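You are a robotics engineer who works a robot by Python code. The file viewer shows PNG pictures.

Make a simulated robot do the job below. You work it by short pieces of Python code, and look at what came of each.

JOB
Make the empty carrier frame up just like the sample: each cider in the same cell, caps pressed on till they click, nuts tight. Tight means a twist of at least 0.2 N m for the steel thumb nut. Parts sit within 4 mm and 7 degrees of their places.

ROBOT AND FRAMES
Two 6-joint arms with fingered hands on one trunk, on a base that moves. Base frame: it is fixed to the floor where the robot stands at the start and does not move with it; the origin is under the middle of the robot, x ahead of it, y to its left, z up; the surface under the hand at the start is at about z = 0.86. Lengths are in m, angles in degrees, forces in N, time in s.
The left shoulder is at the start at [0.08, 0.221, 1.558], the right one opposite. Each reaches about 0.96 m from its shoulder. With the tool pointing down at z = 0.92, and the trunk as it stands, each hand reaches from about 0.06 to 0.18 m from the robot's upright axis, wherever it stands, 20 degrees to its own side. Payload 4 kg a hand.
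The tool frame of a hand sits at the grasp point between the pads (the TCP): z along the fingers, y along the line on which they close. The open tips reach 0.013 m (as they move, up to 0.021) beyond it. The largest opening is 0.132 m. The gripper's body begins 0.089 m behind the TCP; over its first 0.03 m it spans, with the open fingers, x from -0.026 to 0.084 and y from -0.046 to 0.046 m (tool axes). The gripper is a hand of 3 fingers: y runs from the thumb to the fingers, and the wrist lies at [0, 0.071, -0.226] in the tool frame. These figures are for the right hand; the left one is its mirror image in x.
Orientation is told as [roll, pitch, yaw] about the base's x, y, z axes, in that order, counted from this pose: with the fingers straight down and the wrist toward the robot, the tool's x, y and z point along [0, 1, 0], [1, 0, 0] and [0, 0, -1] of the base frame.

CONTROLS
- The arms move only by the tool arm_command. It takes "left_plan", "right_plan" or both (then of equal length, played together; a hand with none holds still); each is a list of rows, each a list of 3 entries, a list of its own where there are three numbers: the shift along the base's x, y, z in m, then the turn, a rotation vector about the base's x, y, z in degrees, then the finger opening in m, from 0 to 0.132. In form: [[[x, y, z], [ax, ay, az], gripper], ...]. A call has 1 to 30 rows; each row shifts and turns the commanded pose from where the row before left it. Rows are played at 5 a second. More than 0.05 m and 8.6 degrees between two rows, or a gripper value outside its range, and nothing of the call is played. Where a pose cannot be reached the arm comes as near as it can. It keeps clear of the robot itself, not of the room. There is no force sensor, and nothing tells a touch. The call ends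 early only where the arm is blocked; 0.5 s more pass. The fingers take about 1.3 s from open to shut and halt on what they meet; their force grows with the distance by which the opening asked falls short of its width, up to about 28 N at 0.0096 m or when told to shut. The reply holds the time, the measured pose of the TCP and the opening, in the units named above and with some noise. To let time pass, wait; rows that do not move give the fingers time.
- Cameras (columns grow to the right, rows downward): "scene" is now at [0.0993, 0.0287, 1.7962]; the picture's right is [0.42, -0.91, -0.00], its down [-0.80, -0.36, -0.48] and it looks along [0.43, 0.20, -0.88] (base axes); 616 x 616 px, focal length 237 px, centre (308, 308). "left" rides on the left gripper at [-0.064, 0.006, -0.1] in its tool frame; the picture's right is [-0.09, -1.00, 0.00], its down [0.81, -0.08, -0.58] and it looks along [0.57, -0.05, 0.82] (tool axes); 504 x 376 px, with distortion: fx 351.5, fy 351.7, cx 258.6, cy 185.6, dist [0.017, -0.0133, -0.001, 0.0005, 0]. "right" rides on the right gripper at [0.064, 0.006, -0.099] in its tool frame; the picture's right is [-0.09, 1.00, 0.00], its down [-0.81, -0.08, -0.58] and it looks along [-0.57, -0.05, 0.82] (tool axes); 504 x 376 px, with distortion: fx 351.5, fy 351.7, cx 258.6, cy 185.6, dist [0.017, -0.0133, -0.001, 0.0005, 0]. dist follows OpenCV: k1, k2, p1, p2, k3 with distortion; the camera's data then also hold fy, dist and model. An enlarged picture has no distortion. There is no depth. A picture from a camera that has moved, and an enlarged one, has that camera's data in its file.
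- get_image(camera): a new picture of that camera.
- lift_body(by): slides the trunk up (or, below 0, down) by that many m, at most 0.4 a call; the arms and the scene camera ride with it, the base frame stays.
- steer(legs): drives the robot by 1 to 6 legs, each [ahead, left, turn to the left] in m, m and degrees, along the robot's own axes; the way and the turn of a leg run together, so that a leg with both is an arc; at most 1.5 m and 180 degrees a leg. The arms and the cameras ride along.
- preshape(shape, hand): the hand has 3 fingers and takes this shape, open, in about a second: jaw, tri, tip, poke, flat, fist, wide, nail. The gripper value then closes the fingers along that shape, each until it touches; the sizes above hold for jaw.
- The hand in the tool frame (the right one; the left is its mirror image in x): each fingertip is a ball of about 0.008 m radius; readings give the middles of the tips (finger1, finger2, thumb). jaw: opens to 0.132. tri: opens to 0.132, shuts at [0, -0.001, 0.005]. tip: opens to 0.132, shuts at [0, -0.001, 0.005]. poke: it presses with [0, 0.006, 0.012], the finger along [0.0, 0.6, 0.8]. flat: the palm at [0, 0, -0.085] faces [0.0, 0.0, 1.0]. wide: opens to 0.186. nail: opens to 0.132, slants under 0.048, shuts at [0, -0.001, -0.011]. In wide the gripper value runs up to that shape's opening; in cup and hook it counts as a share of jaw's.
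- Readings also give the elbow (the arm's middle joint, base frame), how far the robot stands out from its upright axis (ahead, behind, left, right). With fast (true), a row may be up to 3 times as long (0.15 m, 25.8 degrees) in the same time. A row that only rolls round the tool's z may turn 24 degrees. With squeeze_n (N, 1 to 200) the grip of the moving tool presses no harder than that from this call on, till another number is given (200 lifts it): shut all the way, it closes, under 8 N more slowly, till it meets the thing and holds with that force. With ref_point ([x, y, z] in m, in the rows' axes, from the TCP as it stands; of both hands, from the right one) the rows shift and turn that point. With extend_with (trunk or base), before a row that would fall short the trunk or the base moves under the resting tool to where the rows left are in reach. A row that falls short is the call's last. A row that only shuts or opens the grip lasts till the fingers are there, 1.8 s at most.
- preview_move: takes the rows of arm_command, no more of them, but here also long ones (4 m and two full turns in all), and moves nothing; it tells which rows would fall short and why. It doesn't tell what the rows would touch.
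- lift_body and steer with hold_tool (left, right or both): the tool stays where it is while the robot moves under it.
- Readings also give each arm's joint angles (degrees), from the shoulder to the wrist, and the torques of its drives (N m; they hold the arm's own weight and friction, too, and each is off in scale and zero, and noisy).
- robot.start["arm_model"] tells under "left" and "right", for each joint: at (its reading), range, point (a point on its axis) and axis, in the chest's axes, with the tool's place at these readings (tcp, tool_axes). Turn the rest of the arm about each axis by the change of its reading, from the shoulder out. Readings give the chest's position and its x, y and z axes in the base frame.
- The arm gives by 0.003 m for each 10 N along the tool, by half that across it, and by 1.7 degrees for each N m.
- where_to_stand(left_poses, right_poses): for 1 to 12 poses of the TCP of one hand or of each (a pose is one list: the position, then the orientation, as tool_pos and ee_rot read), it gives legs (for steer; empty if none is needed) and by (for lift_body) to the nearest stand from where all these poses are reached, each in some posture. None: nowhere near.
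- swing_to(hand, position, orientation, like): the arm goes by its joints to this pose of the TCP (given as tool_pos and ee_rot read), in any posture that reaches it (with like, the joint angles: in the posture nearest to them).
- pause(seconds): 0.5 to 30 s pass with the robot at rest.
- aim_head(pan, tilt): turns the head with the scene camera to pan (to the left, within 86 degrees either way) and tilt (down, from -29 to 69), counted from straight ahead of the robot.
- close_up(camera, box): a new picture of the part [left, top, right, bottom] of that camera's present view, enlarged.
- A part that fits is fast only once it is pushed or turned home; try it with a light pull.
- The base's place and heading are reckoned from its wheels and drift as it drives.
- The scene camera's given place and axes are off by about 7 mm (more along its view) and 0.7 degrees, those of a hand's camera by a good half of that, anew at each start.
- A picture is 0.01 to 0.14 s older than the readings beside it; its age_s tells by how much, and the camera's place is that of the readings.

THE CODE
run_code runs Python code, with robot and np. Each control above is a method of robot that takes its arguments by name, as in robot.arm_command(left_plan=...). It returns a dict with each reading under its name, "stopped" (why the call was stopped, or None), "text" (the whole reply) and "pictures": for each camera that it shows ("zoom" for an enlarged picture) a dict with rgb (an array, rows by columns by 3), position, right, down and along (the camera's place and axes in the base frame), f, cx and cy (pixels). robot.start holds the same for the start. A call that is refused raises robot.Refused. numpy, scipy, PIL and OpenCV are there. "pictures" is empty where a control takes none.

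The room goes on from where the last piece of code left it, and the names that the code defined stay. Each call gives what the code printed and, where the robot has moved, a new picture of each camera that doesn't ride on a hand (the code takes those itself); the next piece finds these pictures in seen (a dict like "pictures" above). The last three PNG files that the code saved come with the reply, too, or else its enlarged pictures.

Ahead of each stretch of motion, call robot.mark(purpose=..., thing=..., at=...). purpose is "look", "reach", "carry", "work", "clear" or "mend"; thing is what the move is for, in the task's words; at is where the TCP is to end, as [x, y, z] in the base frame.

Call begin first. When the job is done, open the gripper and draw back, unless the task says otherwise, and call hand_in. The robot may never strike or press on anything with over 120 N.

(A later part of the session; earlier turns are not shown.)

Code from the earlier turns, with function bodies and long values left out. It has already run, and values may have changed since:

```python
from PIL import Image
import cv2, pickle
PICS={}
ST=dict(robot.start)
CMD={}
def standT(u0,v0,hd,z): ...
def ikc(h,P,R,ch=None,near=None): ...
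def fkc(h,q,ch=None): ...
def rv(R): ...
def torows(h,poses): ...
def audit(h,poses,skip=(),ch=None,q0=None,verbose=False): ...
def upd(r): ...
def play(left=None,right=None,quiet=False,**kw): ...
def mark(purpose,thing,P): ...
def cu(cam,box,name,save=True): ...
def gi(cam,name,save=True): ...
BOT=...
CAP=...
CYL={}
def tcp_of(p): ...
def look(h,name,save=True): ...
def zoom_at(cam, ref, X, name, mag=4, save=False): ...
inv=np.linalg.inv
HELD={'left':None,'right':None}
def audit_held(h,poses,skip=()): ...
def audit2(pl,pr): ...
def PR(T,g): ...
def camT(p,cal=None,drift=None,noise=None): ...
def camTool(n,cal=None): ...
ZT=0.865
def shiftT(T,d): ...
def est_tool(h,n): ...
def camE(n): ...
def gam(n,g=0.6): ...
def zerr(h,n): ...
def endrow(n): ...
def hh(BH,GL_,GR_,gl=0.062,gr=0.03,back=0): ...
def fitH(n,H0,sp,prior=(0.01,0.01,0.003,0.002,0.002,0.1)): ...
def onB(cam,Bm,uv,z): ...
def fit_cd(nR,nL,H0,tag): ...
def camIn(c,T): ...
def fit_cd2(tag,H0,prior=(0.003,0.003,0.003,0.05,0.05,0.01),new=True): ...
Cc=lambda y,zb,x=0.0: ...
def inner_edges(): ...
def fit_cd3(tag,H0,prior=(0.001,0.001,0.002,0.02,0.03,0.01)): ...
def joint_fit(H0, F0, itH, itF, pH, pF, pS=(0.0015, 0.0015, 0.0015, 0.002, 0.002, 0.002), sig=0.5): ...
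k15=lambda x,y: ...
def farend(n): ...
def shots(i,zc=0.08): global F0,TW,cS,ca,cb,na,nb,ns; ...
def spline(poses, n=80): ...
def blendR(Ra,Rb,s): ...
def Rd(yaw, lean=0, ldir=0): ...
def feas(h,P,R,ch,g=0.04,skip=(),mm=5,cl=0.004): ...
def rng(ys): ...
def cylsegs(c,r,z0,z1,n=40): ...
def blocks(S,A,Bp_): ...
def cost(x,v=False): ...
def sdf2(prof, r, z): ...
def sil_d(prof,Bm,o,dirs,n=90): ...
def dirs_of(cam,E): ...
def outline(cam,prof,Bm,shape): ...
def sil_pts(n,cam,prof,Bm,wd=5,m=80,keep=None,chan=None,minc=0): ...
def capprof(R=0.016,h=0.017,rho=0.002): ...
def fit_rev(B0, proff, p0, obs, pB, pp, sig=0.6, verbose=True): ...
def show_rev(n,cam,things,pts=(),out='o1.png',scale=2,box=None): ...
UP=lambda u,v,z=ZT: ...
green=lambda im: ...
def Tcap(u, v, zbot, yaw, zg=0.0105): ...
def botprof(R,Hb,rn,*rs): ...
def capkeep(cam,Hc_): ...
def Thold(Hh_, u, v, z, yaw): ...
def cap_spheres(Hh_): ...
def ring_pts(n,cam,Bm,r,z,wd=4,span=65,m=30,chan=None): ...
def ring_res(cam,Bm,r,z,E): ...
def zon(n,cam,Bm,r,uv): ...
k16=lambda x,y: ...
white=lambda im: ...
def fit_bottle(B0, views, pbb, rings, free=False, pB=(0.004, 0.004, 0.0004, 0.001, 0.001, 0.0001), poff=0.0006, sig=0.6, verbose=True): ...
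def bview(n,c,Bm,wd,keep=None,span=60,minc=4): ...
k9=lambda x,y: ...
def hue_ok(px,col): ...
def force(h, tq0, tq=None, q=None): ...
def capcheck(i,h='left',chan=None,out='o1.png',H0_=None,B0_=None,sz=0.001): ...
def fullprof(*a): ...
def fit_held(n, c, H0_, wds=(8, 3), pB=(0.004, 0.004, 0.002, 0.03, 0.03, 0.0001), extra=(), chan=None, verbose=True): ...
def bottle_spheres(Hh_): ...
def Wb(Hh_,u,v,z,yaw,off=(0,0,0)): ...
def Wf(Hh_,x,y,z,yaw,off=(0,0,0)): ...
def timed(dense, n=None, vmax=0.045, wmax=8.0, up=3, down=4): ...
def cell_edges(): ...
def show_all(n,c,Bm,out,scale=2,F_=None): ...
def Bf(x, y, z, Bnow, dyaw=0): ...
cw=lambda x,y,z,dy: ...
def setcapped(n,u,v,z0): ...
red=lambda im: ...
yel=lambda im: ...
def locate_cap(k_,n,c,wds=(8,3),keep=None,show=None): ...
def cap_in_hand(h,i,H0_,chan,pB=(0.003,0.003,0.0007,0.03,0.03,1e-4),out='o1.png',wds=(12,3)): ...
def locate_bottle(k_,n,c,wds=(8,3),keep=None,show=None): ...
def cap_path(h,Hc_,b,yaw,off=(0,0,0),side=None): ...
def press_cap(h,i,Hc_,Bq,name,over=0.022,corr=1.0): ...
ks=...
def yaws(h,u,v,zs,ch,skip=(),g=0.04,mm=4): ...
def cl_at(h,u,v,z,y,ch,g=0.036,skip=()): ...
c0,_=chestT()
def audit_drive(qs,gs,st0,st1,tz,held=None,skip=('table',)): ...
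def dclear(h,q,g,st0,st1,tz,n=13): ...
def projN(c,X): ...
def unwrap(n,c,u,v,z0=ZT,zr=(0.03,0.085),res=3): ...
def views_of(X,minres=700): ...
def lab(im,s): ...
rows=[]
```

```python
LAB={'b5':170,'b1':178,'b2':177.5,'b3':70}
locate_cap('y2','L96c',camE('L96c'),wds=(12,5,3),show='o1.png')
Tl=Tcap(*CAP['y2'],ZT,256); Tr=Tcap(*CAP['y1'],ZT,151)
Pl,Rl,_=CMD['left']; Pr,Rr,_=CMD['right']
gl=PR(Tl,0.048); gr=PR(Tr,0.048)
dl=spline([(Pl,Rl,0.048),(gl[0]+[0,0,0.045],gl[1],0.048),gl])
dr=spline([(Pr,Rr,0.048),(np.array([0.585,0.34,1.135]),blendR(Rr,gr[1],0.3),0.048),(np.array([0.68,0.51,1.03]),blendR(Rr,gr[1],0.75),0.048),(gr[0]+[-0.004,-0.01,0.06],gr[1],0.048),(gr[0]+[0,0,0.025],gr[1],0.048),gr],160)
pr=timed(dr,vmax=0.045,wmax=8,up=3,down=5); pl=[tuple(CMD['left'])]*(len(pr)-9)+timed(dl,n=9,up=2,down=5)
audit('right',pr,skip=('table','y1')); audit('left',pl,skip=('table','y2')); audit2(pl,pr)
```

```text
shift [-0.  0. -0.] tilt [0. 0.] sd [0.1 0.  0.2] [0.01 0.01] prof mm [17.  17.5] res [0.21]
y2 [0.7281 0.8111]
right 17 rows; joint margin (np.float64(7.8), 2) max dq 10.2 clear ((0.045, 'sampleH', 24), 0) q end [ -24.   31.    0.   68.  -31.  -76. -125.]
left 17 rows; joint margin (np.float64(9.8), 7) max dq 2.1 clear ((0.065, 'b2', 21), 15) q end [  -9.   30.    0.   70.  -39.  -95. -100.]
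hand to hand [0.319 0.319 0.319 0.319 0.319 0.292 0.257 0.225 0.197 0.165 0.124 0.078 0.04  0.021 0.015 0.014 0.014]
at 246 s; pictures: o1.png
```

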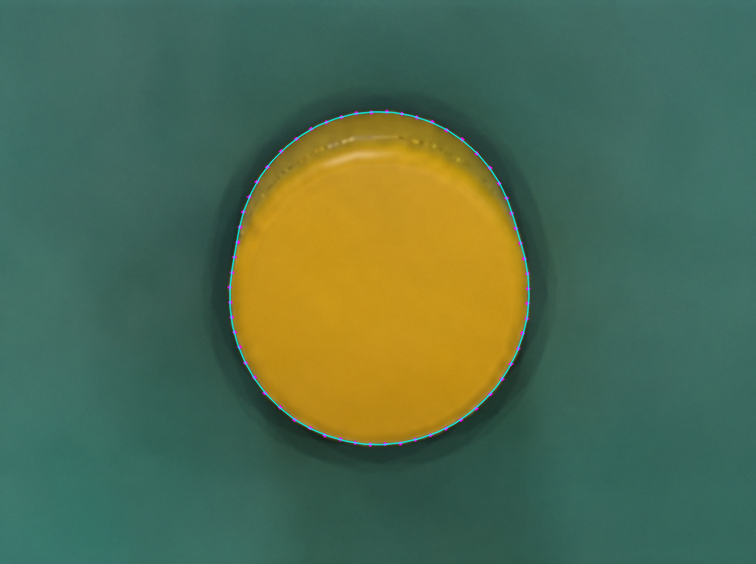

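```python
def plan_caps(yl,yr):
    gl=PR(Tcap(*CAP['y2'],ZT,yl),0.048); gr=PR(Tcap(*CAP['y1'],ZT,yr),0.048)
    dl=spline([(Pl,Rl,0.048),(gl[0]+[0,0,0.035],gl[1],0.048),gl])
    dr=spline([(Pr,Rr,0.048),(np.array([0.585,0.34,1.135]),blendR(Rr,gr[1],0.3),0.048),(np.array([0.68,0.51,1.03]),blendR(Rr,gr[1],0.75),0.048),(gr[0]+[-0.004,-0.01,0.06],gr[1],0.048),(gr[0]+[0,0,0.025],gr[1],0.048),gr],160)
    pr=timed(dr,vmax=0.045,wmax=8,up=3,down=5); pl=[tuple(CMD['left'])]*(len(pr)-12)+timed(dl,n=12,up=2,down=5)
    audit('right',pr,skip=('table','y1')); audit('left',pl,skip=('table','y2')); audit2(pl,pr); return pl,pr
pl,pr=plan_caps(235,168)
print(robot.preview_move(left_plan=torows('left',pl),right_plan=torows('right',pr))['text'][:200])
```

```text
right 17 rows; joint margin (np.float64(8.0), 0) max dq 9.4 clear ((0.045, 'sampleH', 24), 0) q end [ -23.   28.    0.   72.  -22.  -69. -143.]
left 17 rows; joint margin (np.float64(9.8), 4) max dq 2.6 clear ((0.061, 'b1', 35), 12) q end [  -8.   26.    0.   76.  -34.  -84. -118.]
hand to hand [0.319 0.319 0.319 0.319 0.319 0.295 0.264 0.236 0.208 0.172 0.137 0.098 0.062 0.043 0.038 0.037 0.037]
every row is in reach
left fingertips at the last pose, as now bent (base frame): [[0.529, 0.916, 0.875], [0.551, 0.907, 0.875], [0.566, 0.97, 0.874]]
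right fingertips at the last pose, as now bent (b
at 246 s; pictures: scene
```

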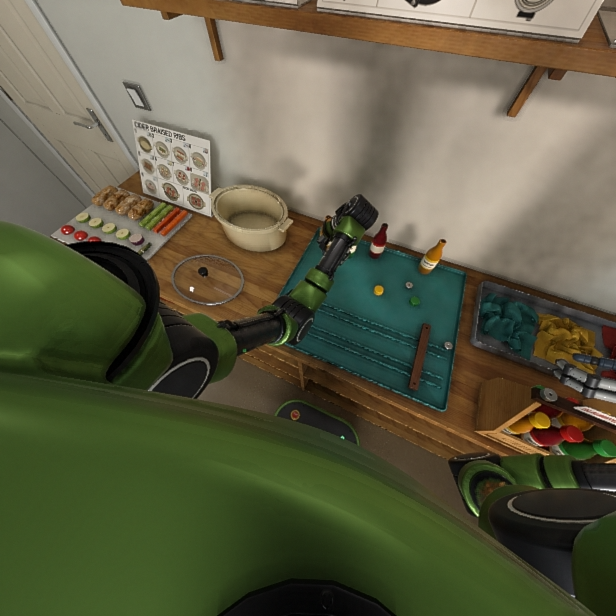

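```python
def sync2(h,n=5):
    Ps=[tcp_of(gi(h,'_tmp',False)) for i in range(n)]; P=np.mean([p[0] for p in Ps],0); print(h,'spread mm',np.round(np.std([p[0] for p in Ps],0)*1000,2),'vs CMD',np.round((P-CMD[h][0])*1000,1))
    CMD[h][0]=(P*2+CMD[h][0])/3; CMD[h][1]=blendR(CMD[h][1],Ps[0][1],0.5)
for h in('left','right'): sync2(h)
Pl,Rl,_=CMD['left']; Pr,Rr,_=CMD['right']; pl,pr=plan_caps(235,168)
mark('reach','yellow caps',pr[-1][0]); r=play(left=pl,right=pr)
look('left','L97',False); look('right','R97',False)
HC={}
for h,k_ in(('left','y2'),('right','y1')):
    n=h[0].upper()+'97'; cu(h,[140,0,375,220] if h=='left' else [150,0,385,220],n+'z',False)
    Bc=locate_cap(k_,n+'z',camE(n+'z'),wds=(14,5,3),show='o1.png' if h=='left' else 'o2.png'); HC[h]=inv(est_tool(h,n))@Bc; print(h,'cap in hand',HC[h][:3,3])
```

```text
left spread mm [0. 0. 0.] vs CMD [ 1.7 -0.5 -0.9]
right spread mm [0. 0. 0.] vs CMD [-0.3  2.1  0.1]
right 17 rows; joint margin (np.float64(8.0), 0) max dq 9.4 clear ((0.045, 'sampleH', 24), 0) q end [ -23.   28.    0.   72.  -22.  -69. -143.]
left 17 rows; joint margin (np.float64(9.9), 0) max dq 2.6 clear ((0.061, 'b1', 35), 12) q end [  -8.   26.    0.   76.  -34.  -84. -118.]
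hand to hand [0.319 0.319 0.319 0.319 0.319 0.294 0.263 0.235 0.208 0.172 0.137 0.098 0.062 0.043 0.038 0.037 0.037]
left P [0.7285 0.8109 0.8801] rpy [   0.3   -1.4 -124.9] err mm [-0.2 -1.1  0.1] rot [-0.1 -0.3  0.1] grip 0.0477 q [-8.7, 25.1, 0.0, 78.0, -34.1, -84.7, -118.2] tq [-0.21, 13.73, -0.1, 6.3, -0.63, 0.04, 0.07]
right P [0.728  0.6007 0.8786] rpy [  0.1  -1.7 168. ] err mm [-0.8 -0.2 -1.4] rot [-0.1  0.2  0. ] grip 0.0473 q [-23.3, 27.4, 0.0, 74.3, -22.4, -70.0, -143.4] tq [-2.61, 11.79, -0.54, 8.05, -0.63, 0.09, -0.12]
L97 tcp [0.7287 0.8103 0.8801] err mm [-0.  -1.7  0.1] rot [-0.17 -0.29  0.18]
R97 tcp [0.7274 0.6023 0.8807] err mm [-1.4  1.4  0.7] rot [-0.04  0.21  0.04]
shift [ 0. -0. -0.] tilt [0. 0.] sd [0.1 0.1 0.2] [0.01 0.01] prof mm [17.  17.5] res [0.2]
y2 [0.7283 0.8107]
left cap in hand [-0.0004 -0.0003  0.0151]
shift [ 0.   0.  -0.1] tilt [0. 0.] sd [0.1 0.1 0.2] [0.01 0.01] prof mm [16.9 17.5] res [0.25]
y1 [0.7272 0.6018]
right cap in hand [-0.0002  0.      0.0149]
at 250 s; pictures: scene, o1.png, o2.png
```

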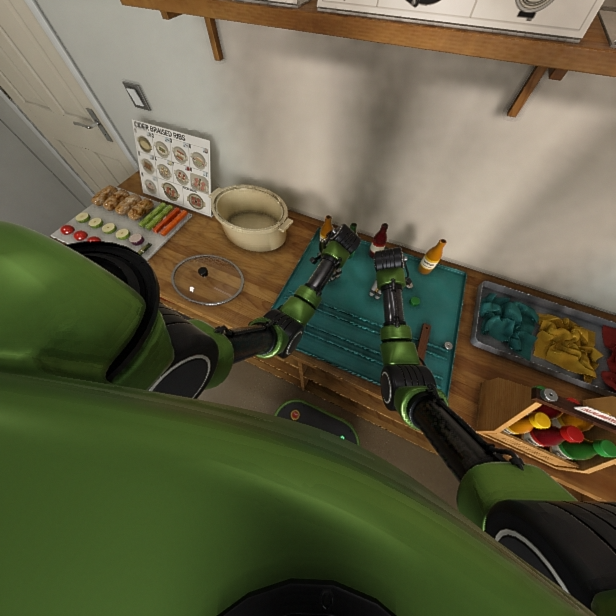

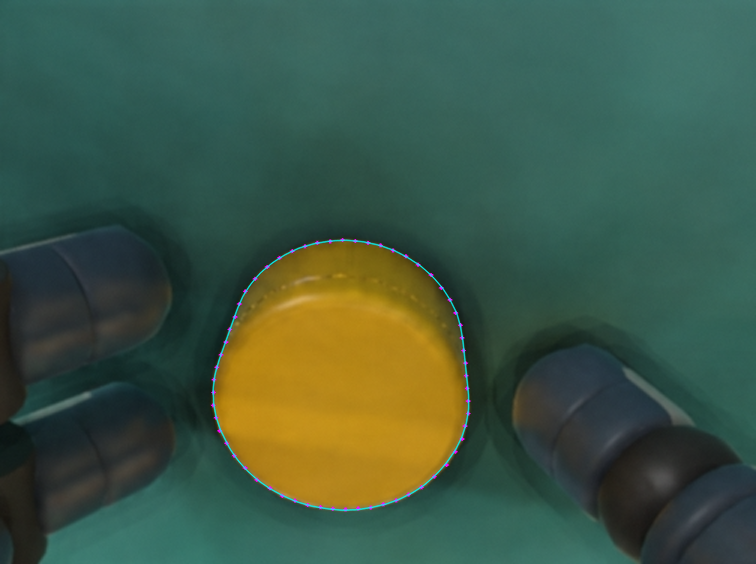

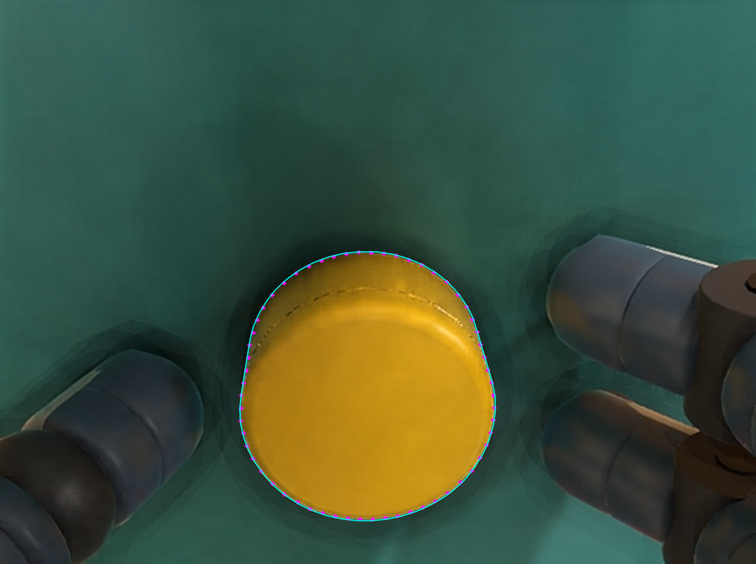

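```python
def grip2(gs,still=1,**kw):
    z=[[0,0,0],[0,0,0]]; r=robot.arm_command(**{h+'_plan':[z+[float(g)]]*(1+still) for h,g in gs.items()},**kw); upd(r)
    for h,g in gs.items(): CMD[h][2]=g; print(h,'grip',r[h+'_grip_width'],r[h+'_fingertips'])
    return r
r=grip2({'left':0.0,'right':0.0},squeeze_n=20); print(r['clock'])
for h in('left','right'): HC[h]=cap_in_hand(h,98,HC[h],yel,out='o1.png' if h=='left' else 'o2.png')
gi('scene','S98',False); zoom_at('scene','S98',[*BOT['b1'],0.95],'S98a',mag=6); locate_bottle('b1','S98a',camT('S98a'),show='o3.png')
```

```text
left grip 0.0289 [[-0.0121, 0.0234, 0.0049], [0.0119, 0.0219, 0.0052], [0.0002, -0.0203, 0.0026]]
right grip 0.0256 [[0.0124, 0.0197, 0.0054], [-0.0115, 0.0189, 0.0054], [-0.0002, -0.0217, 0.0027]]
252.6
L98 tcp [0.7288 0.8103 0.8801] err mm [ 0.2 -1.7  0.1] rot [-0.18 -0.29  0.18]
shift [-0.1  0.   0.1] tilt [-0.03 -0.05] sd [0.2 0.2 0.4] [0.71 0.63] prof mm [17.  17.5] res [0.17]
cap in hand [-0.001   0.0025  0.0144] [ 0.0034  0.0252 -0.9997]
R98 tcp [0.7293 0.6009 0.8792] err mm [ 0.5  0.1 -0.8] rot [-0.03  0.23  0.04]
shift [-0.2 -0.1  0.2] tilt [0.09 0.13] sd [0.1 0.2 0.4] [0.37 0.82] prof mm [17.  17.5] res [0.16]
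cap in hand [-0.0009  0.0014  0.0145] [ 0.0036  0.0304 -0.9995]
shift [-0.5 -0.3 -0. ] tilt [ 0. -0.] sd [0.3 0.2 0.2] [0.01 0.01] offs [] res [0.53, 1.15, 1.84]
b1 [0.8578 0.8717]
at 253 s; pictures: scene, o1.png, o2.png, o3.png
```

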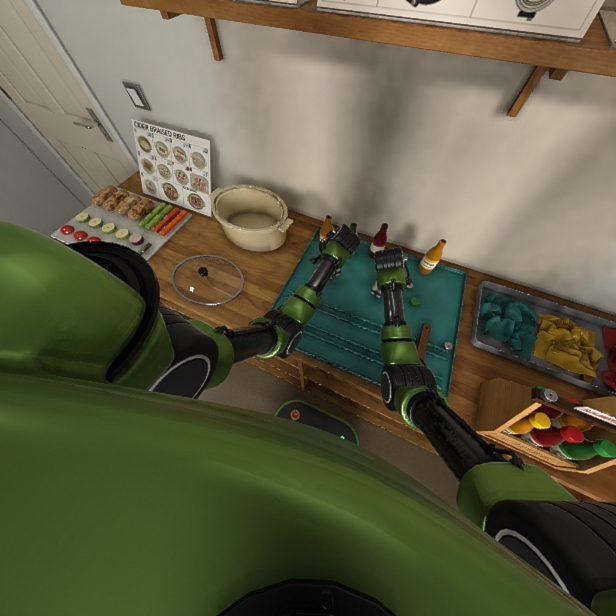

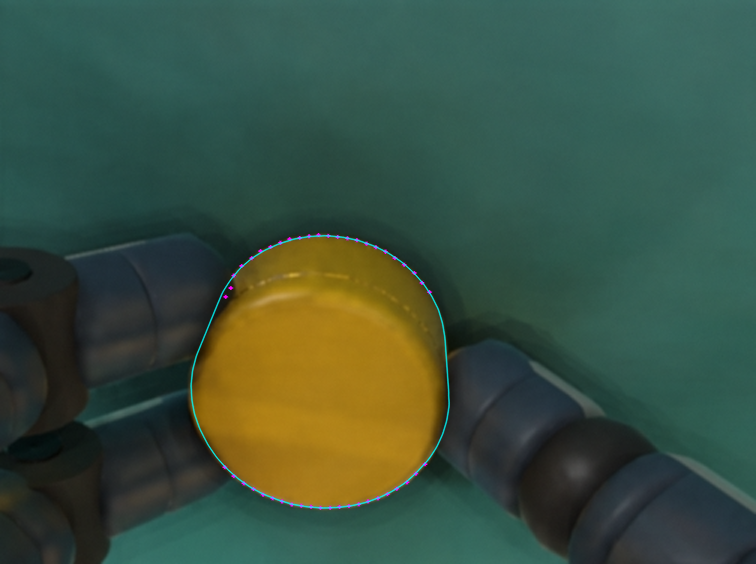

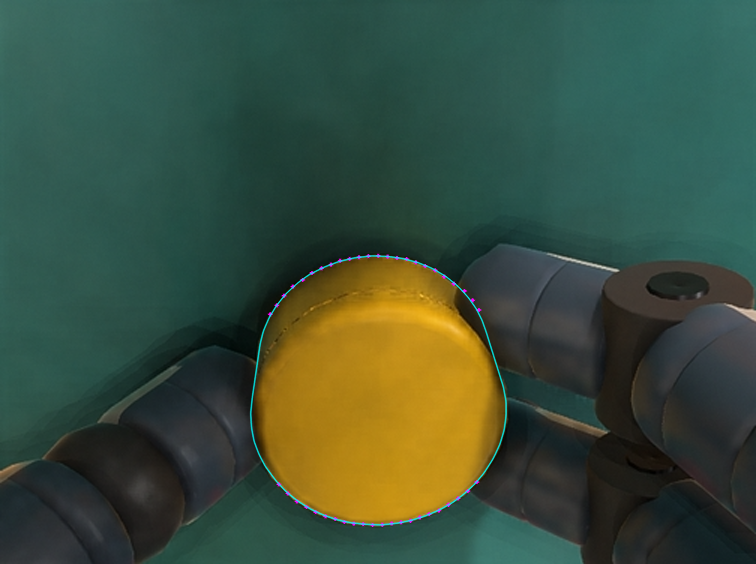

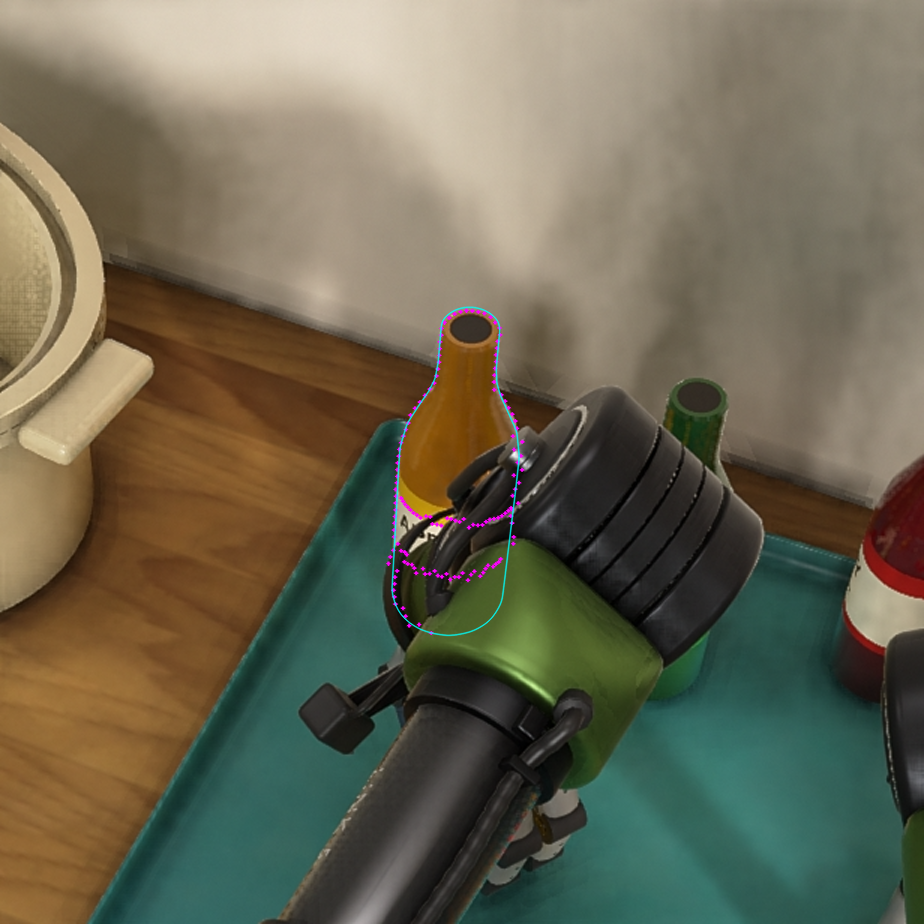

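```python
for h in HC: HELD[h]=cap_spheres(HC[h])
pl=cap_path('left',HC['left'],'b1',255); pr=cap_path('right',HC['right'],'b5',153)
ok=True
for h,p in(('left',pl),('right',pr)):
    ok&=audit(h,p,skip=('table',)) is not None; audit_held(h,p,skip=('table',)); q=ikc(h,p[-1][0]-[0,0,0.05],p[-1][1]); print('overtravel pose',None if q is None else np.round(q))
audit2(pl,pr)
n=max(len(pl),len(pr)); tx=robot.preview_move(left_plan=torows('left',pl+[pl[-1]]*(n-len(pl))+[(pl[-1][0]-[0,0,0.05],pl[-1][1],0.0)]),right_plan=torows('right',pr+[pr[-1]]*(n-len(pr))+[(pr[-1][0]-[0,0,0.05],pr[-1][1],0.0)]))['text']; print(tx[:200])
```

```text
left 10 rows; joint margin (np.float64(13.4), 6) max dq 10.1 clear ((-0.006, 'y2', 26), 0) q end [  -2.   60.    0.   42.  -38.  -92. -107.]
left held clear ((-0.009, 'y2', 0), 0) [-0.009, 0.01, 0.037, 0.07, 0.053, 0.045, 0.036, 0.025, 0.02, 0.013]
overtravel pose [  -2.   59.    0.   35.  -38.  -86. -102.]
right 12 rows; joint margin (np.float64(25.6), 5) max dq 9.3 clear ((-0.007, 'y1', 26), 0) q end [  -8.   65.    0.   31.  -23.  -65. -142.]
right held clear ((-0.009, 'y1', 0), 0) [-0.009, 0.009, 0.033, 0.062, 0.092, 0.099, 0.082, 0.057, 0.035, 0.025, 0.02, 0.013]
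overtravel pose [  -8.   69.    0.   15.  -26.  -54. -136.]
hand to hand [0.038 0.039 0.046 0.063 0.085 0.106 0.13  0.157 0.182 0.2   0.21  0.213]
every row is in reach
left fingertips at the last pose, as now bent (base frame): [[0.654, 1.005, 0.991], [0.678, 1.004, 0.991], [0.668, 1.047, 0.992]]
right fingertips at the last pose, as now bent (
at 253 s; pictures: scene
```

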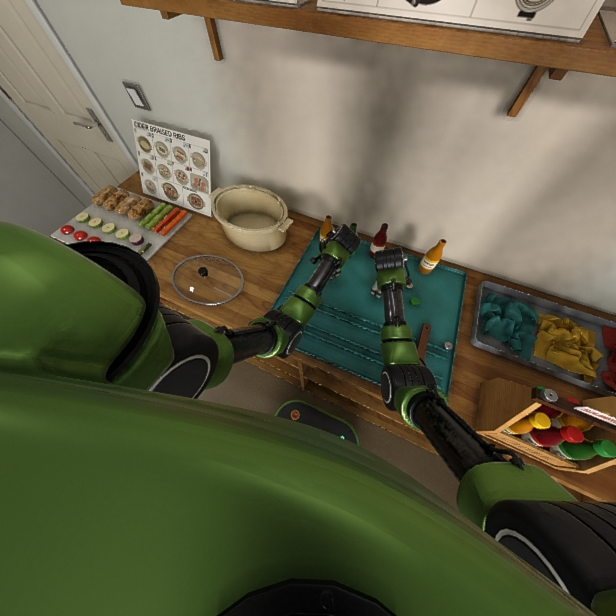

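```python
CYL.pop('y1'); CYL.pop('y2')
for n_ in('L89','L89a','L89b','L89c','L79','L80','L81','L82','L83'):
    T_=est_tool('left',n_); print(n_,T_[:3,3],np.round(rv(T_[:3,:3]@est_tool('left','L89' if '89' in n_ else 'L79')[:3,:3].T),2),PICS[n_]['ST']['left_joint angles'],PICS[n_]['ST']['left_joint torques'])
```

```text
L89 [0.8188 0.4093 1.0465] [0. 0. 0.] [-1.7, 40.5, 0.0, 72.3, -8.9, -75.9, -167.0] [0.45, 16.85, 0.27, 7.41, -0.05, 0.38, 0.12]
L89a [0.8184 0.4091 1.0324] [0.01 0.01 0.  ] [-1.8, 39.7, 0.0, 71.1, -9.0, -73.9, -166.6] [-0.53, 16.33, 0.32, 7.08, -0.13, 0.27, 0.11]
L89b [0.8202 0.4087 1.0222] [ 0.08 -0.75  0.03] [-1.7, 39.7, 0.0, 68.9, -9.1, -71.1, -166.3] [-1.21, 2.91, -0.24, -1.75, 0.49, -0.51, 0.36]
L89c [0.8183 0.4081 1.0366] [-0.07  0.02 -0.06] [-1.8, 39.9, 0.0, 71.6, -9.0, -74.6, -166.7] [1.03, 18.55, 0.43, 7.94, -0.16, 0.39, -0.03]
L79 [0.6198 0.7246 1.0376] [0. 0. 0.] [30.9, 24.5, 0.0, 97.9, -15.3, -86.9, -158.8] [0.05, 12.84, 0.21, 6.26, -0.31, 0.29, 0.04]
L80 [0.6191 0.7263 1.0271] [ 0.01 -0.05  0.03] [31.1, 23.8, 0.0, 97.1, -15.2, -85.3, -158.6] [-0.35, 11.77, 0.31, 6.52, -0.24, 0.31, 0.13]
L81 [0.6195 0.7259 1.0254] [ 0.08 -0.18  0.  ] [31.1, 23.6, 0.0, 96.7, -15.2, -84.6, -158.4] [0.25, 7.84, 0.08, 2.43, 0.2, -0.22, 0.02]
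L82 [0.6196 0.725  1.0227] [ 0.32 -0.49  0.02] [31.1, 23.5, 0.0, 96.2, -15.3, -83.7, -158.1] [-2.02, 1.95, 0.25, -2.18, 1.03, -0.85, 0.38]
L83 [0.6196 0.7251 1.0343] [-0.09  0.05 -0.01] [31.2, 24.2, 0.0, 98.1, -15.1, -86.6, -159.0] [-0.05, 14.83, 0.29, 7.5, -0.43, 0.45, 0.08]
at 253 s; pictures: none, as the robot has not moved
```

```python
def Jac(h,q,ch=None):
    P,R,_=fkc(h,q,ch); return np.array([np.r_[(fkc(h,q+1e-3*e,ch)[0]-P),np.radians(rv(fkc(h,q+1e-3*e,ch)[1]@R.T))]/np.radians(1e-3) for e in np.eye(7)]).T
chA=standT(0.073,0.193,0,1.4403); chA=(c0*[1,1,0]+[0,0,1.4403],standT(0.073,0.193,0,1.44)[1])
qa=np.array(PICS['L89a']['ST']['left_joint angles']); qb=np.array(PICS['L89b']['ST']['left_joint angles']); dt=np.array(PICS['L89b']['ST']['left_joint torques'])-np.array(PICS['L89a']['ST']['left_joint torques'])
Pa,Ra,_=fkc('left',qa,chA)
for dz in(0.026,0.032):
    qc=ikc('left',Pa-[0,0,dz],Ra,chA,near=qa); print(dz,'cmd-act',np.round(qc-qb,2),'dtau',dt,'K Nm/deg',np.round(dt/(qc-qb+1e-9),2))
Kj=np.array([8,12,1e3,8,1.2,1.2,1.2])
for h,q,ch in(('left',qa,chA),('right',ikc('right',pr[-1][0]-[0,0,0.02],pr[-1][1]),None),('left',ikc('left',pl[-1][0]-[0,0,0.02],pl[-1][1]),None)):
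    J=Jac(h,q,ch); dx=J@(np.radians(J[:3].T@[0,0,22.]/Kj)); print(h,np.round(dx[:3]*1000,1),np.round(np.degrees(dx[3:]),2))
```

```text
0.026 cmd-act [-0.1  -1.    0.   -0.42 -0.16  1.18  0.35] dtau [ -0.68 -13.42  -0.56  -8.83   0.62  -0.78   0.25] K Nm/deg [ 7.070e+00  1.335e+01 -5.600e+08  2.092e+01 -3.990e+00 -6.600e-01  7.200e-01]
0.032 cmd-act [-0.1  -1.2   0.   -1.08 -0.21  2.03  0.5 ] dtau [ -0.68 -13.42  -0.56  -8.83   0.62  -0.78   0.25] K Nm/deg [ 7.070e+00  1.115e+01 -5.600e+08  8.140e+00 -2.990e+00 -3.800e-01  5.000e-01]
left [15.7  0.7 22.7] [ 0.21 -3.4  -0.07]
right [17.3 -0.3 27. ] [-0.28 -3.38  0.33]
left [13.1  4.1 23.3] [ 1.06 -2.61 -0.01]
at 253 s; pictures: none, as the robot has not moved
```

```python
for a,b in(('L89a','L89b'),('L80','L82')):
    ta,tb=[np.array(PICS[n_]['ST']['left_joint torques']) for n_ in(a,b)]; q=np.array(PICS[b]['ST']['left_joint angles']); print(force('left',ta,tb,q))
    J=Jac('left',q,chA); idx=[0,1,3,4,5,6]; print('  wrench',np.round(-np.linalg.solve(J[:,idx].T,(tb-ta)[idx]),2),' pure 22 N would give',np.round(-J[:3].T@[0,0,22.],2),'measured',tb-ta)
for n_ in ks[-14:]:
    pass
print(PICS['L89b'].keys()); 
c=camTool('L89b'); 
Image.fromarray(np.hstack([PICS[n_]['rgb'][:230,130:390] for n_ in('L89a','L89b','L89c')])).resize((1560,460)).save('o1.png')
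```

```text
[-2.8  1.2 22.2]
  wrench [-5.73  1.24 22.74  0.02 -0.64 -0.13]  pure 22 N would give [  0.   -14.7    0.    -8.78   0.33  -1.39   0.  ] measured [ -0.68 -13.42  -0.56  -8.83   0.62  -0.78   0.25]
[-2.6  2.4 20. ]
  wrench [-8.41 -1.81 20.58  0.97 -1.38 -0.12]  pure 22 N would give [ -0.   -12.34   0.    -8.28   0.51  -1.36  -0.01] measured [-1.67 -9.82 -0.06 -8.7   1.27 -1.16  0.25]
dict_keys(['position', 'right', 'down', 'along', 'f', 'cx', 'cy', 'fy', 'dist', 'model', 'age_s', 'rgb', 'cam', 'stand', 'st', 'ST', '_nom', '_key'])
at 253 s; pictures: o1.png
```

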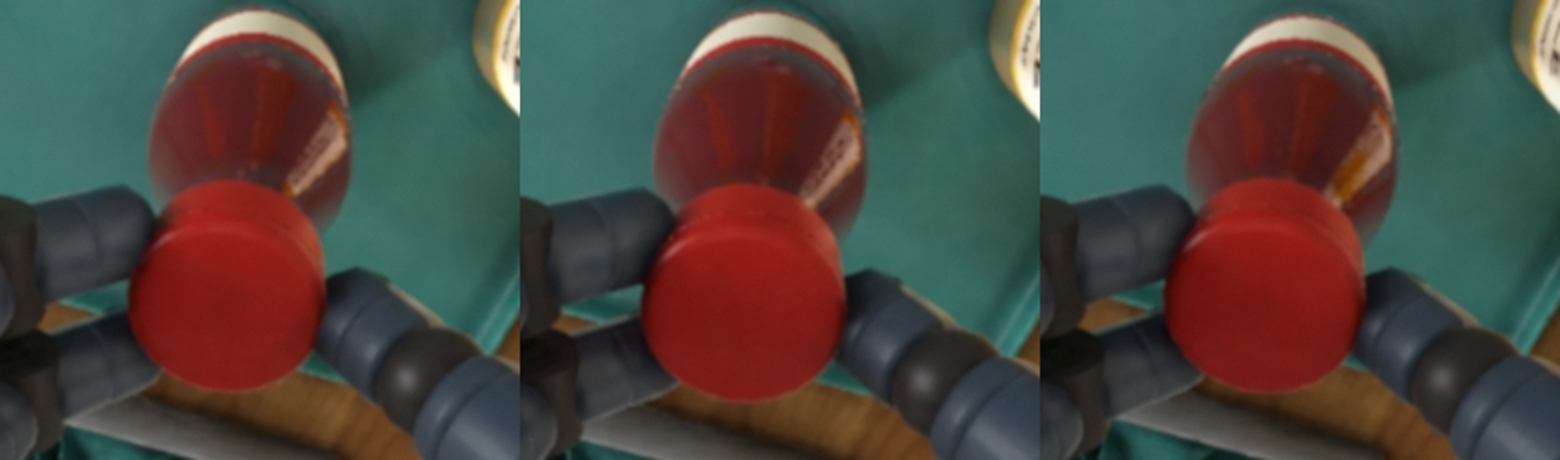

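```python
pl=cap_path('left',HC['left'],'b1',255); pr=cap_path('right',HC['right'],'b5',155)
for h,p in(('left',pl),('right',pr)): audit(h,p,skip=('table',)); audit_held(h,p,skip=('table',))
mark('carry','yellow caps',pr[-1][0]-[0,0,0.02]); r=play(left=pl,right=pr); look('left','L99',False); look('right','R99',False)
BQ={}
for h,b_,o in(('left','b1','o1.png'),('right','b5','o2.png')):
    HC[h],BQ[h]=capcheck(99,h,chan=yel,out=o,H0_=HC[h],B0_=UP(*BOT[b_]))
```

```text
left 10 rows; joint margin (np.float64(13.4), 6) max dq 10.1 clear ((0.014, 'b1n', 26), 9) q end [  -2.   60.    0.   42.  -38.  -92. -107.]
left held clear ((0.013, 'b1n', 0), 9) [0.092, 0.09, 0.084, 0.07, 0.053, 0.045, 0.036, 0.025, 0.02, 0.013]
right 12 rows; joint margin (np.float64(24.3), 6) max dq 9.1 clear ((0.015, 'b5n', 26), 11) q end [  -7.   65.    0.   33.  -22.  -65. -144.]
right held clear ((0.013, 'b5n', 0), 11) [0.091, 0.091, 0.09, 0.09, 0.097, 0.099, 0.082, 0.057, 0.035, 0.025, 0.02, 0.013]
left P [0.8581 0.8728 1.0448] rpy [   0.1   -1.5 -105. ] err mm [-1.3 -1.4 -1. ] rot [-0.   0.1  0. ] grip 0.0291 q [-2.3, 58.2, 0.0, 46.6, -37.5, -93.9, -108.5] tq [0.12, 19.23, 0.12, 6.99, -0.57, -0.01, 0.05]
right P [0.9071 0.4576 1.0436] rpy [  0.1  -1.7 155.3] err mm [ 0.8 -0.9 -2.4] rot [ 0.1 -0.1  0.3] grip 0.0256 q [-7.3, 62.3, 0.0, 38.1, -20.7, -67.7, -145.9] tq [-2.43, 17.31, -0.62, 8.81, -0.64, 0.1, -0.11]
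L99 tcp [0.8604 0.8739 1.0461] err mm [ 0.9 -0.3  0.2] rot [-0.02  0.13  0.27]
R99 tcp [0.9071 0.4572 1.0443] err mm [ 0.8 -1.3 -1.7] rot [0.12 0.03 0.16]
shift [ 0.1  0.  -0.1] tilt [ 0.57 -0.39] sd [0.2 0.2 0.4] [0.82 0.67] prof mm [17.  17.5] res [0.23]
shift [-0.1  0.1  0.8] tilt [-0.03  0.03] sd [0.1 0.1 0.9] [0.1 0.1] offs [] res [0.47, 0.16, 0.34]
cap in hand [-0.001   0.0022  0.0147] bottle [0.8578 0.871  0.8674] cap on bottle [-0.      0.      0.1635] tilt [ 0.1 -0.9]
shift [-0.1  0.  -0. ] tilt [-0.12  0.12] sd [0.1 0.2 0.4] [0.42 0.71] prof mm [17.  17.5] res [0.14]
shift [-0.  -0.   0.3] tilt [-0.02 -0.  ] sd [0.1 0.1 0.8] [0.09 0.1 ] offs [] res [0.38, 0.17, 0.15]
cap in hand [-0.001   0.0012  0.0145] bottle [0.9062 0.4603 0.8661] cap on bottle [-0.     -0.0011  0.1634] tilt [0.3 0.1]
at 256 s; pictures: scene, o1.png, o2.png
```

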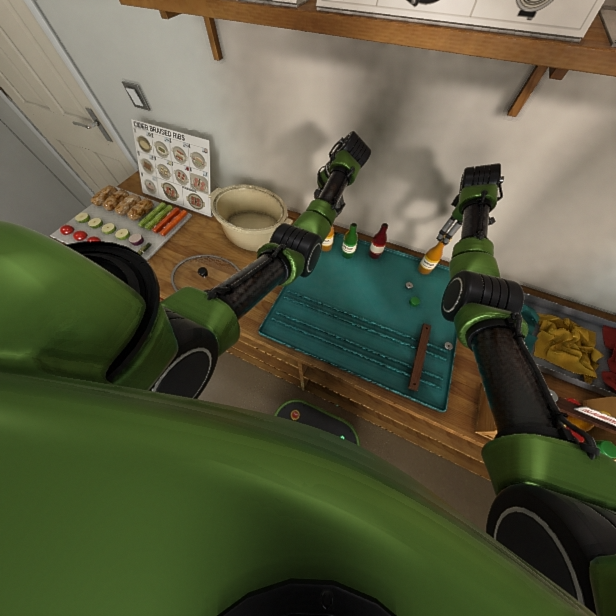

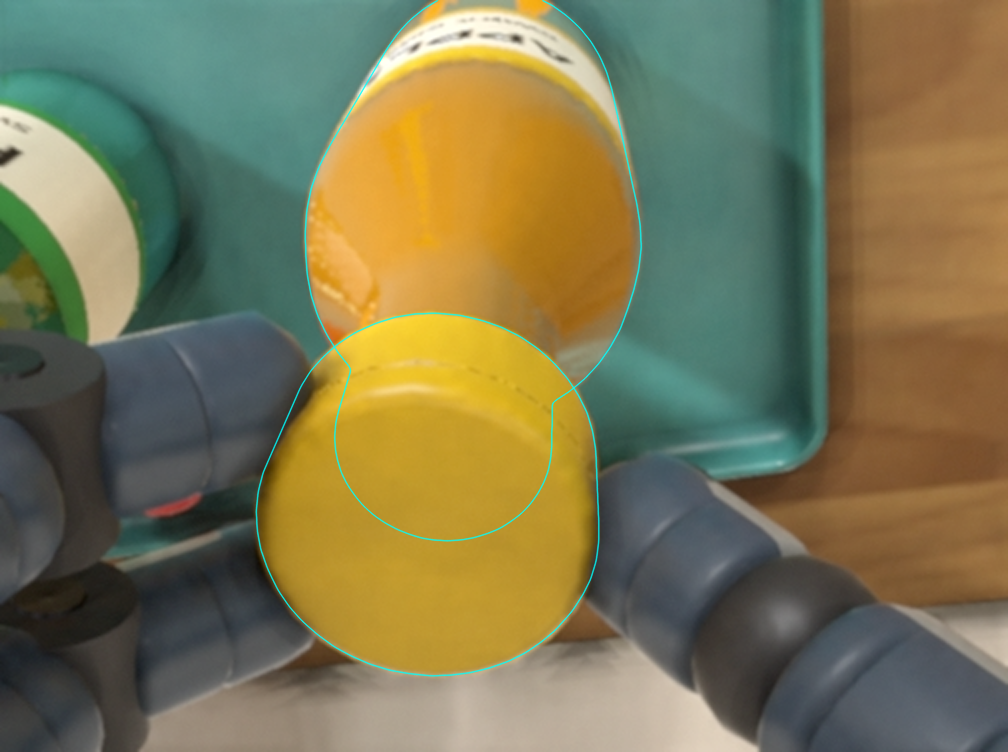

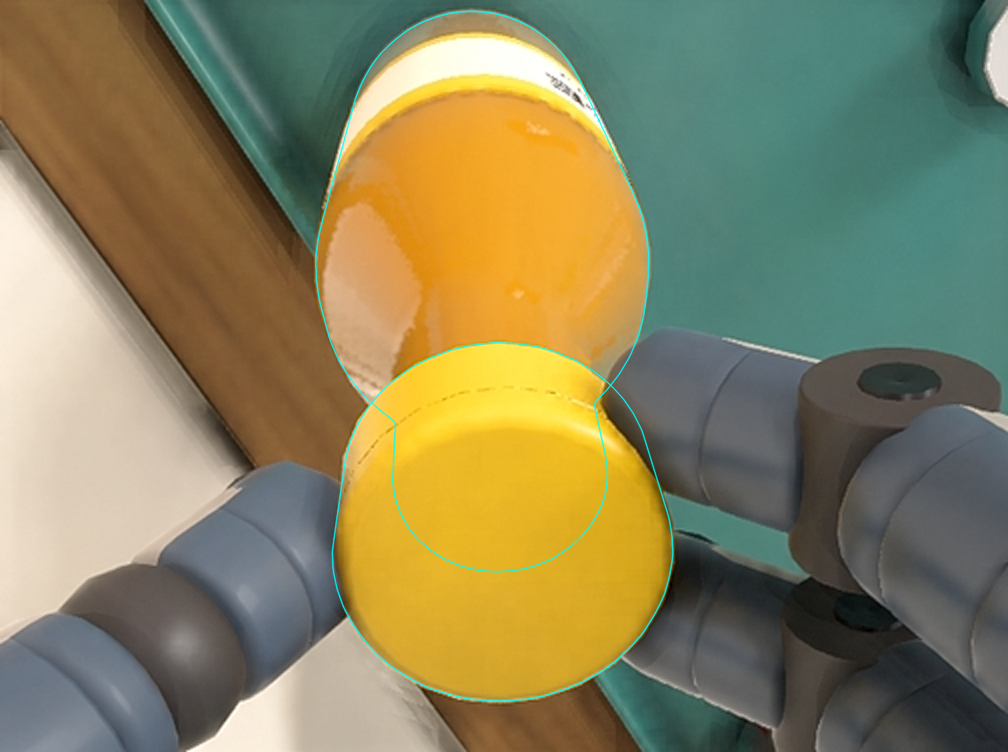

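```python
def press2(hs_,i,name,over=0.022,back=0.12):
    I={}
    for h in hs_:
        TW_=est_tool(h,f'{h[0].upper()}{i}'); P0,R0_,_=CMD[h]; rel=(inv(BQ[h])@TW_@HC[h])[:3,3]; zc=(TW_@HC[h])[2,3]-ZT; Pc=P0-np.array([rel[0],rel[1],0])
        sh=fkc(h,np.array(ST[h+'_joint angles']))[2][1]; d=(P0-sh)*[1,1,0]; I[h]=dict(Pc=Pc,R=R0_,zc=zc,e0=TW_[:3,3]-P0,d=d/np.linalg.norm(d))
    def Wz(h,zs): a=I[h]; return [(a['Pc']+[0,0,z-a['zc']]-back*max(0,0.147-z)*a['d'],a['R'],0.0) for z in zs]
    h0=hs_[-1]; mark('work',name,Wz(h0,[0.147])[0][0])
    play(**{h:Wz(h,(0.1635,0.160,0.155,0.151)) for h in hs_},quiet=True); tq={}
    for h in hs_:
        e=zerr(h,f'{h[0].upper()}{i}a')-I[h]['e0']; tq[h]=np.array(ST[h+'_joint torques']); print(h,'on neck',e); I[h]['rim']=e[2]>0.003
    if any(I[h]['rim'] for h in hs_): print('rests on the rim'); return None,I
    play(**{h:Wz(h,(0.147,0.141,0.135,0.147-over+0.003,0.147-over)) for h in hs_},quiet=True); more={}
    for h in hs_:
        f_=force(h,tq[h]); print(h,'pressed',f_,zerr(h,f'{h[0].upper()}{i}b')-I[h]['e0'])
        if f_[2]<19: ex=min(0.012,(22-f_[2])/max(f_[2],8)*over); more[h]=Wz(h,(0.147-over-ex/2,0.147-over-ex))
    if more: play(**more,quiet=True); print('pressed more',{h:force(h,tq[h]) for h in more})
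    play(**{h:Wz(h,(0.133,0.143,0.150,0.154,0.156)) for h in hs_},quiet=True)
    for h in hs_: look(h,f'{h[0].upper()}{i}c',False); print(h,'pull',force(h,tq[h]))
    return tq,I
tq2,I2=press2(('left','right'),99,'yellow caps')
if tq2 is not None:
    BH={}
    for h,o in(('left','o1.png'),('right','o2.png')): _,BH[h]=capcheck('99c',h,chan=yel,out=o,H0_=HC[h],sz=0.006,B0_=shiftT(BQ[h],[0,0,0.004]))
```

```text
L99a tcp [0.8589 0.8746 1.0332] err mm [-0.5  0.4  2.2] rot [0.   0.22 0.18]
left on neck [0.0003 0.0003 0.0027]
R99a tcp [0.9072 0.4591 1.0311] err mm [ 0.8 -0.6 -1.4] rot [ 0.19 -0.07  0.19]
right on neck [-0.     -0.      0.0004]
L99b tcp [0.8578 0.8739 1.0224] err mm [ 0.9 -0.1 17.4] rot [-0.12 -0.86  0.14]
left pressed [ 2.   2.6 22. ] [0.0016 0.0004 0.0177]
R99b tcp [0.9054 0.4604 1.023 ] err mm [ 1.6  1.  16.5] rot [ 0.14 -1.19  0.06]
right pressed [10.3  0.8 13.7] [0.0002 0.0017 0.0185]
pressed more {'right': array([ 7.6, -1.7,  8.9])}
L99c tcp [0.8606 0.8738 1.0347] err mm [ 1.1 -0.4 -1.3] rot [-0.03  0.06  0.19]
left pull [ 0.2 -0.3 -3.8]
R99c tcp [0.9085 0.4583 1.0362] err mm [ 2.1 -1.3 -1.4] rot [ 0.18 -0.05  0.13]
right pull [-0.  -0.1 -3.4]
shift [0.1 0.2 0.1] tilt [ 1.13 -1.09] sd [0.2 0.2 0.4] [0.75 0.63] prof mm [17.  17.5] res [0.27]
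shift [0.1 1.6 1.8] tilt [ 0.75 -0.11] sd [0.2 0.2 1.2] [0.2  0.12] offs [] res [0.67, 0.57, 0.38]
cap in hand [-0.0022  0.0024  0.0113] bottle [0.8597 0.8745 0.8788] cap on bottle [ 0.0002 -0.001   0.1444] tilt [-0.2 -2.4]
shift [ 0.1 -0.5  1. ] tilt [-0.03 -0.01] sd [0.2 0.3 0.5] [0.63 1.06] prof mm [17.  17.5] res [1.62]
shift [ 1.  -0.2 -2.8] tilt [ 0.07 -0.05] sd [0.2 0.2 1.4] [0.12 0.12] offs [] res [0.78, 1.5, 0.47]
cap in hand [0.0014 0.0012 0.0095] bottle [0.9096 0.4615 0.8589] cap on bottle [-0.0037 -0.0014  0.1682] tilt [0.3 0.9]
at 261 s; pictures: scene, o1.png, o2.png
```

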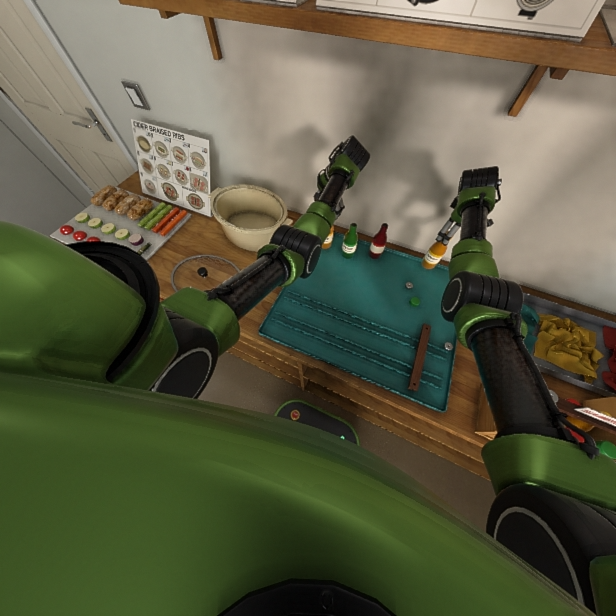

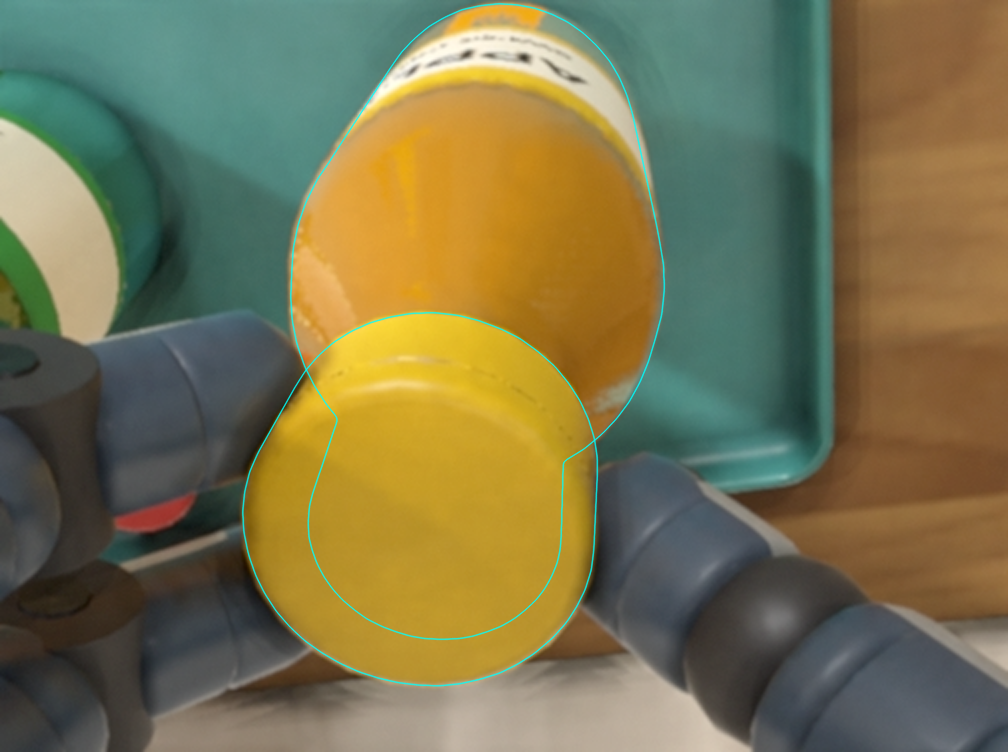

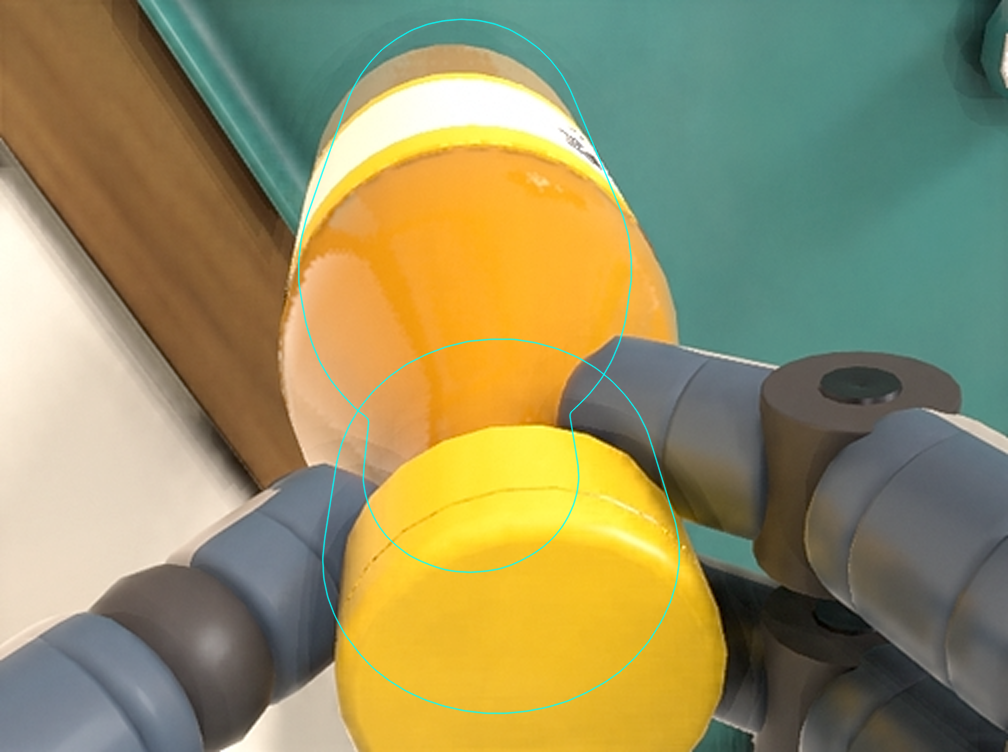

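```python
print(ST['right_grip_width'],ST['right_fingertips'],ST['left_grip_width'])
gi('scene','S100',False); zoom_at('scene','S100',[*BOT['b5'],0.98],'S100a',mag=8,save=True)
cu('right',[130,0,410,290],'R100z',True); Image.fromarray(np.hstack([PICS[n_]['rgb'][:300,130:410] for n_ in('R99a','R99b','R99c')])).resize((1260,450)).save('o1.png')
```

```text
0.0236 [[0.0121, 0.0149, 0.0041], [-0.0113, 0.0162, 0.0042], [-0.0007, -0.0178, 0.0014]] 0.0284
at 261 s; pictures: S100a.png, R100z.png, o1.png
```

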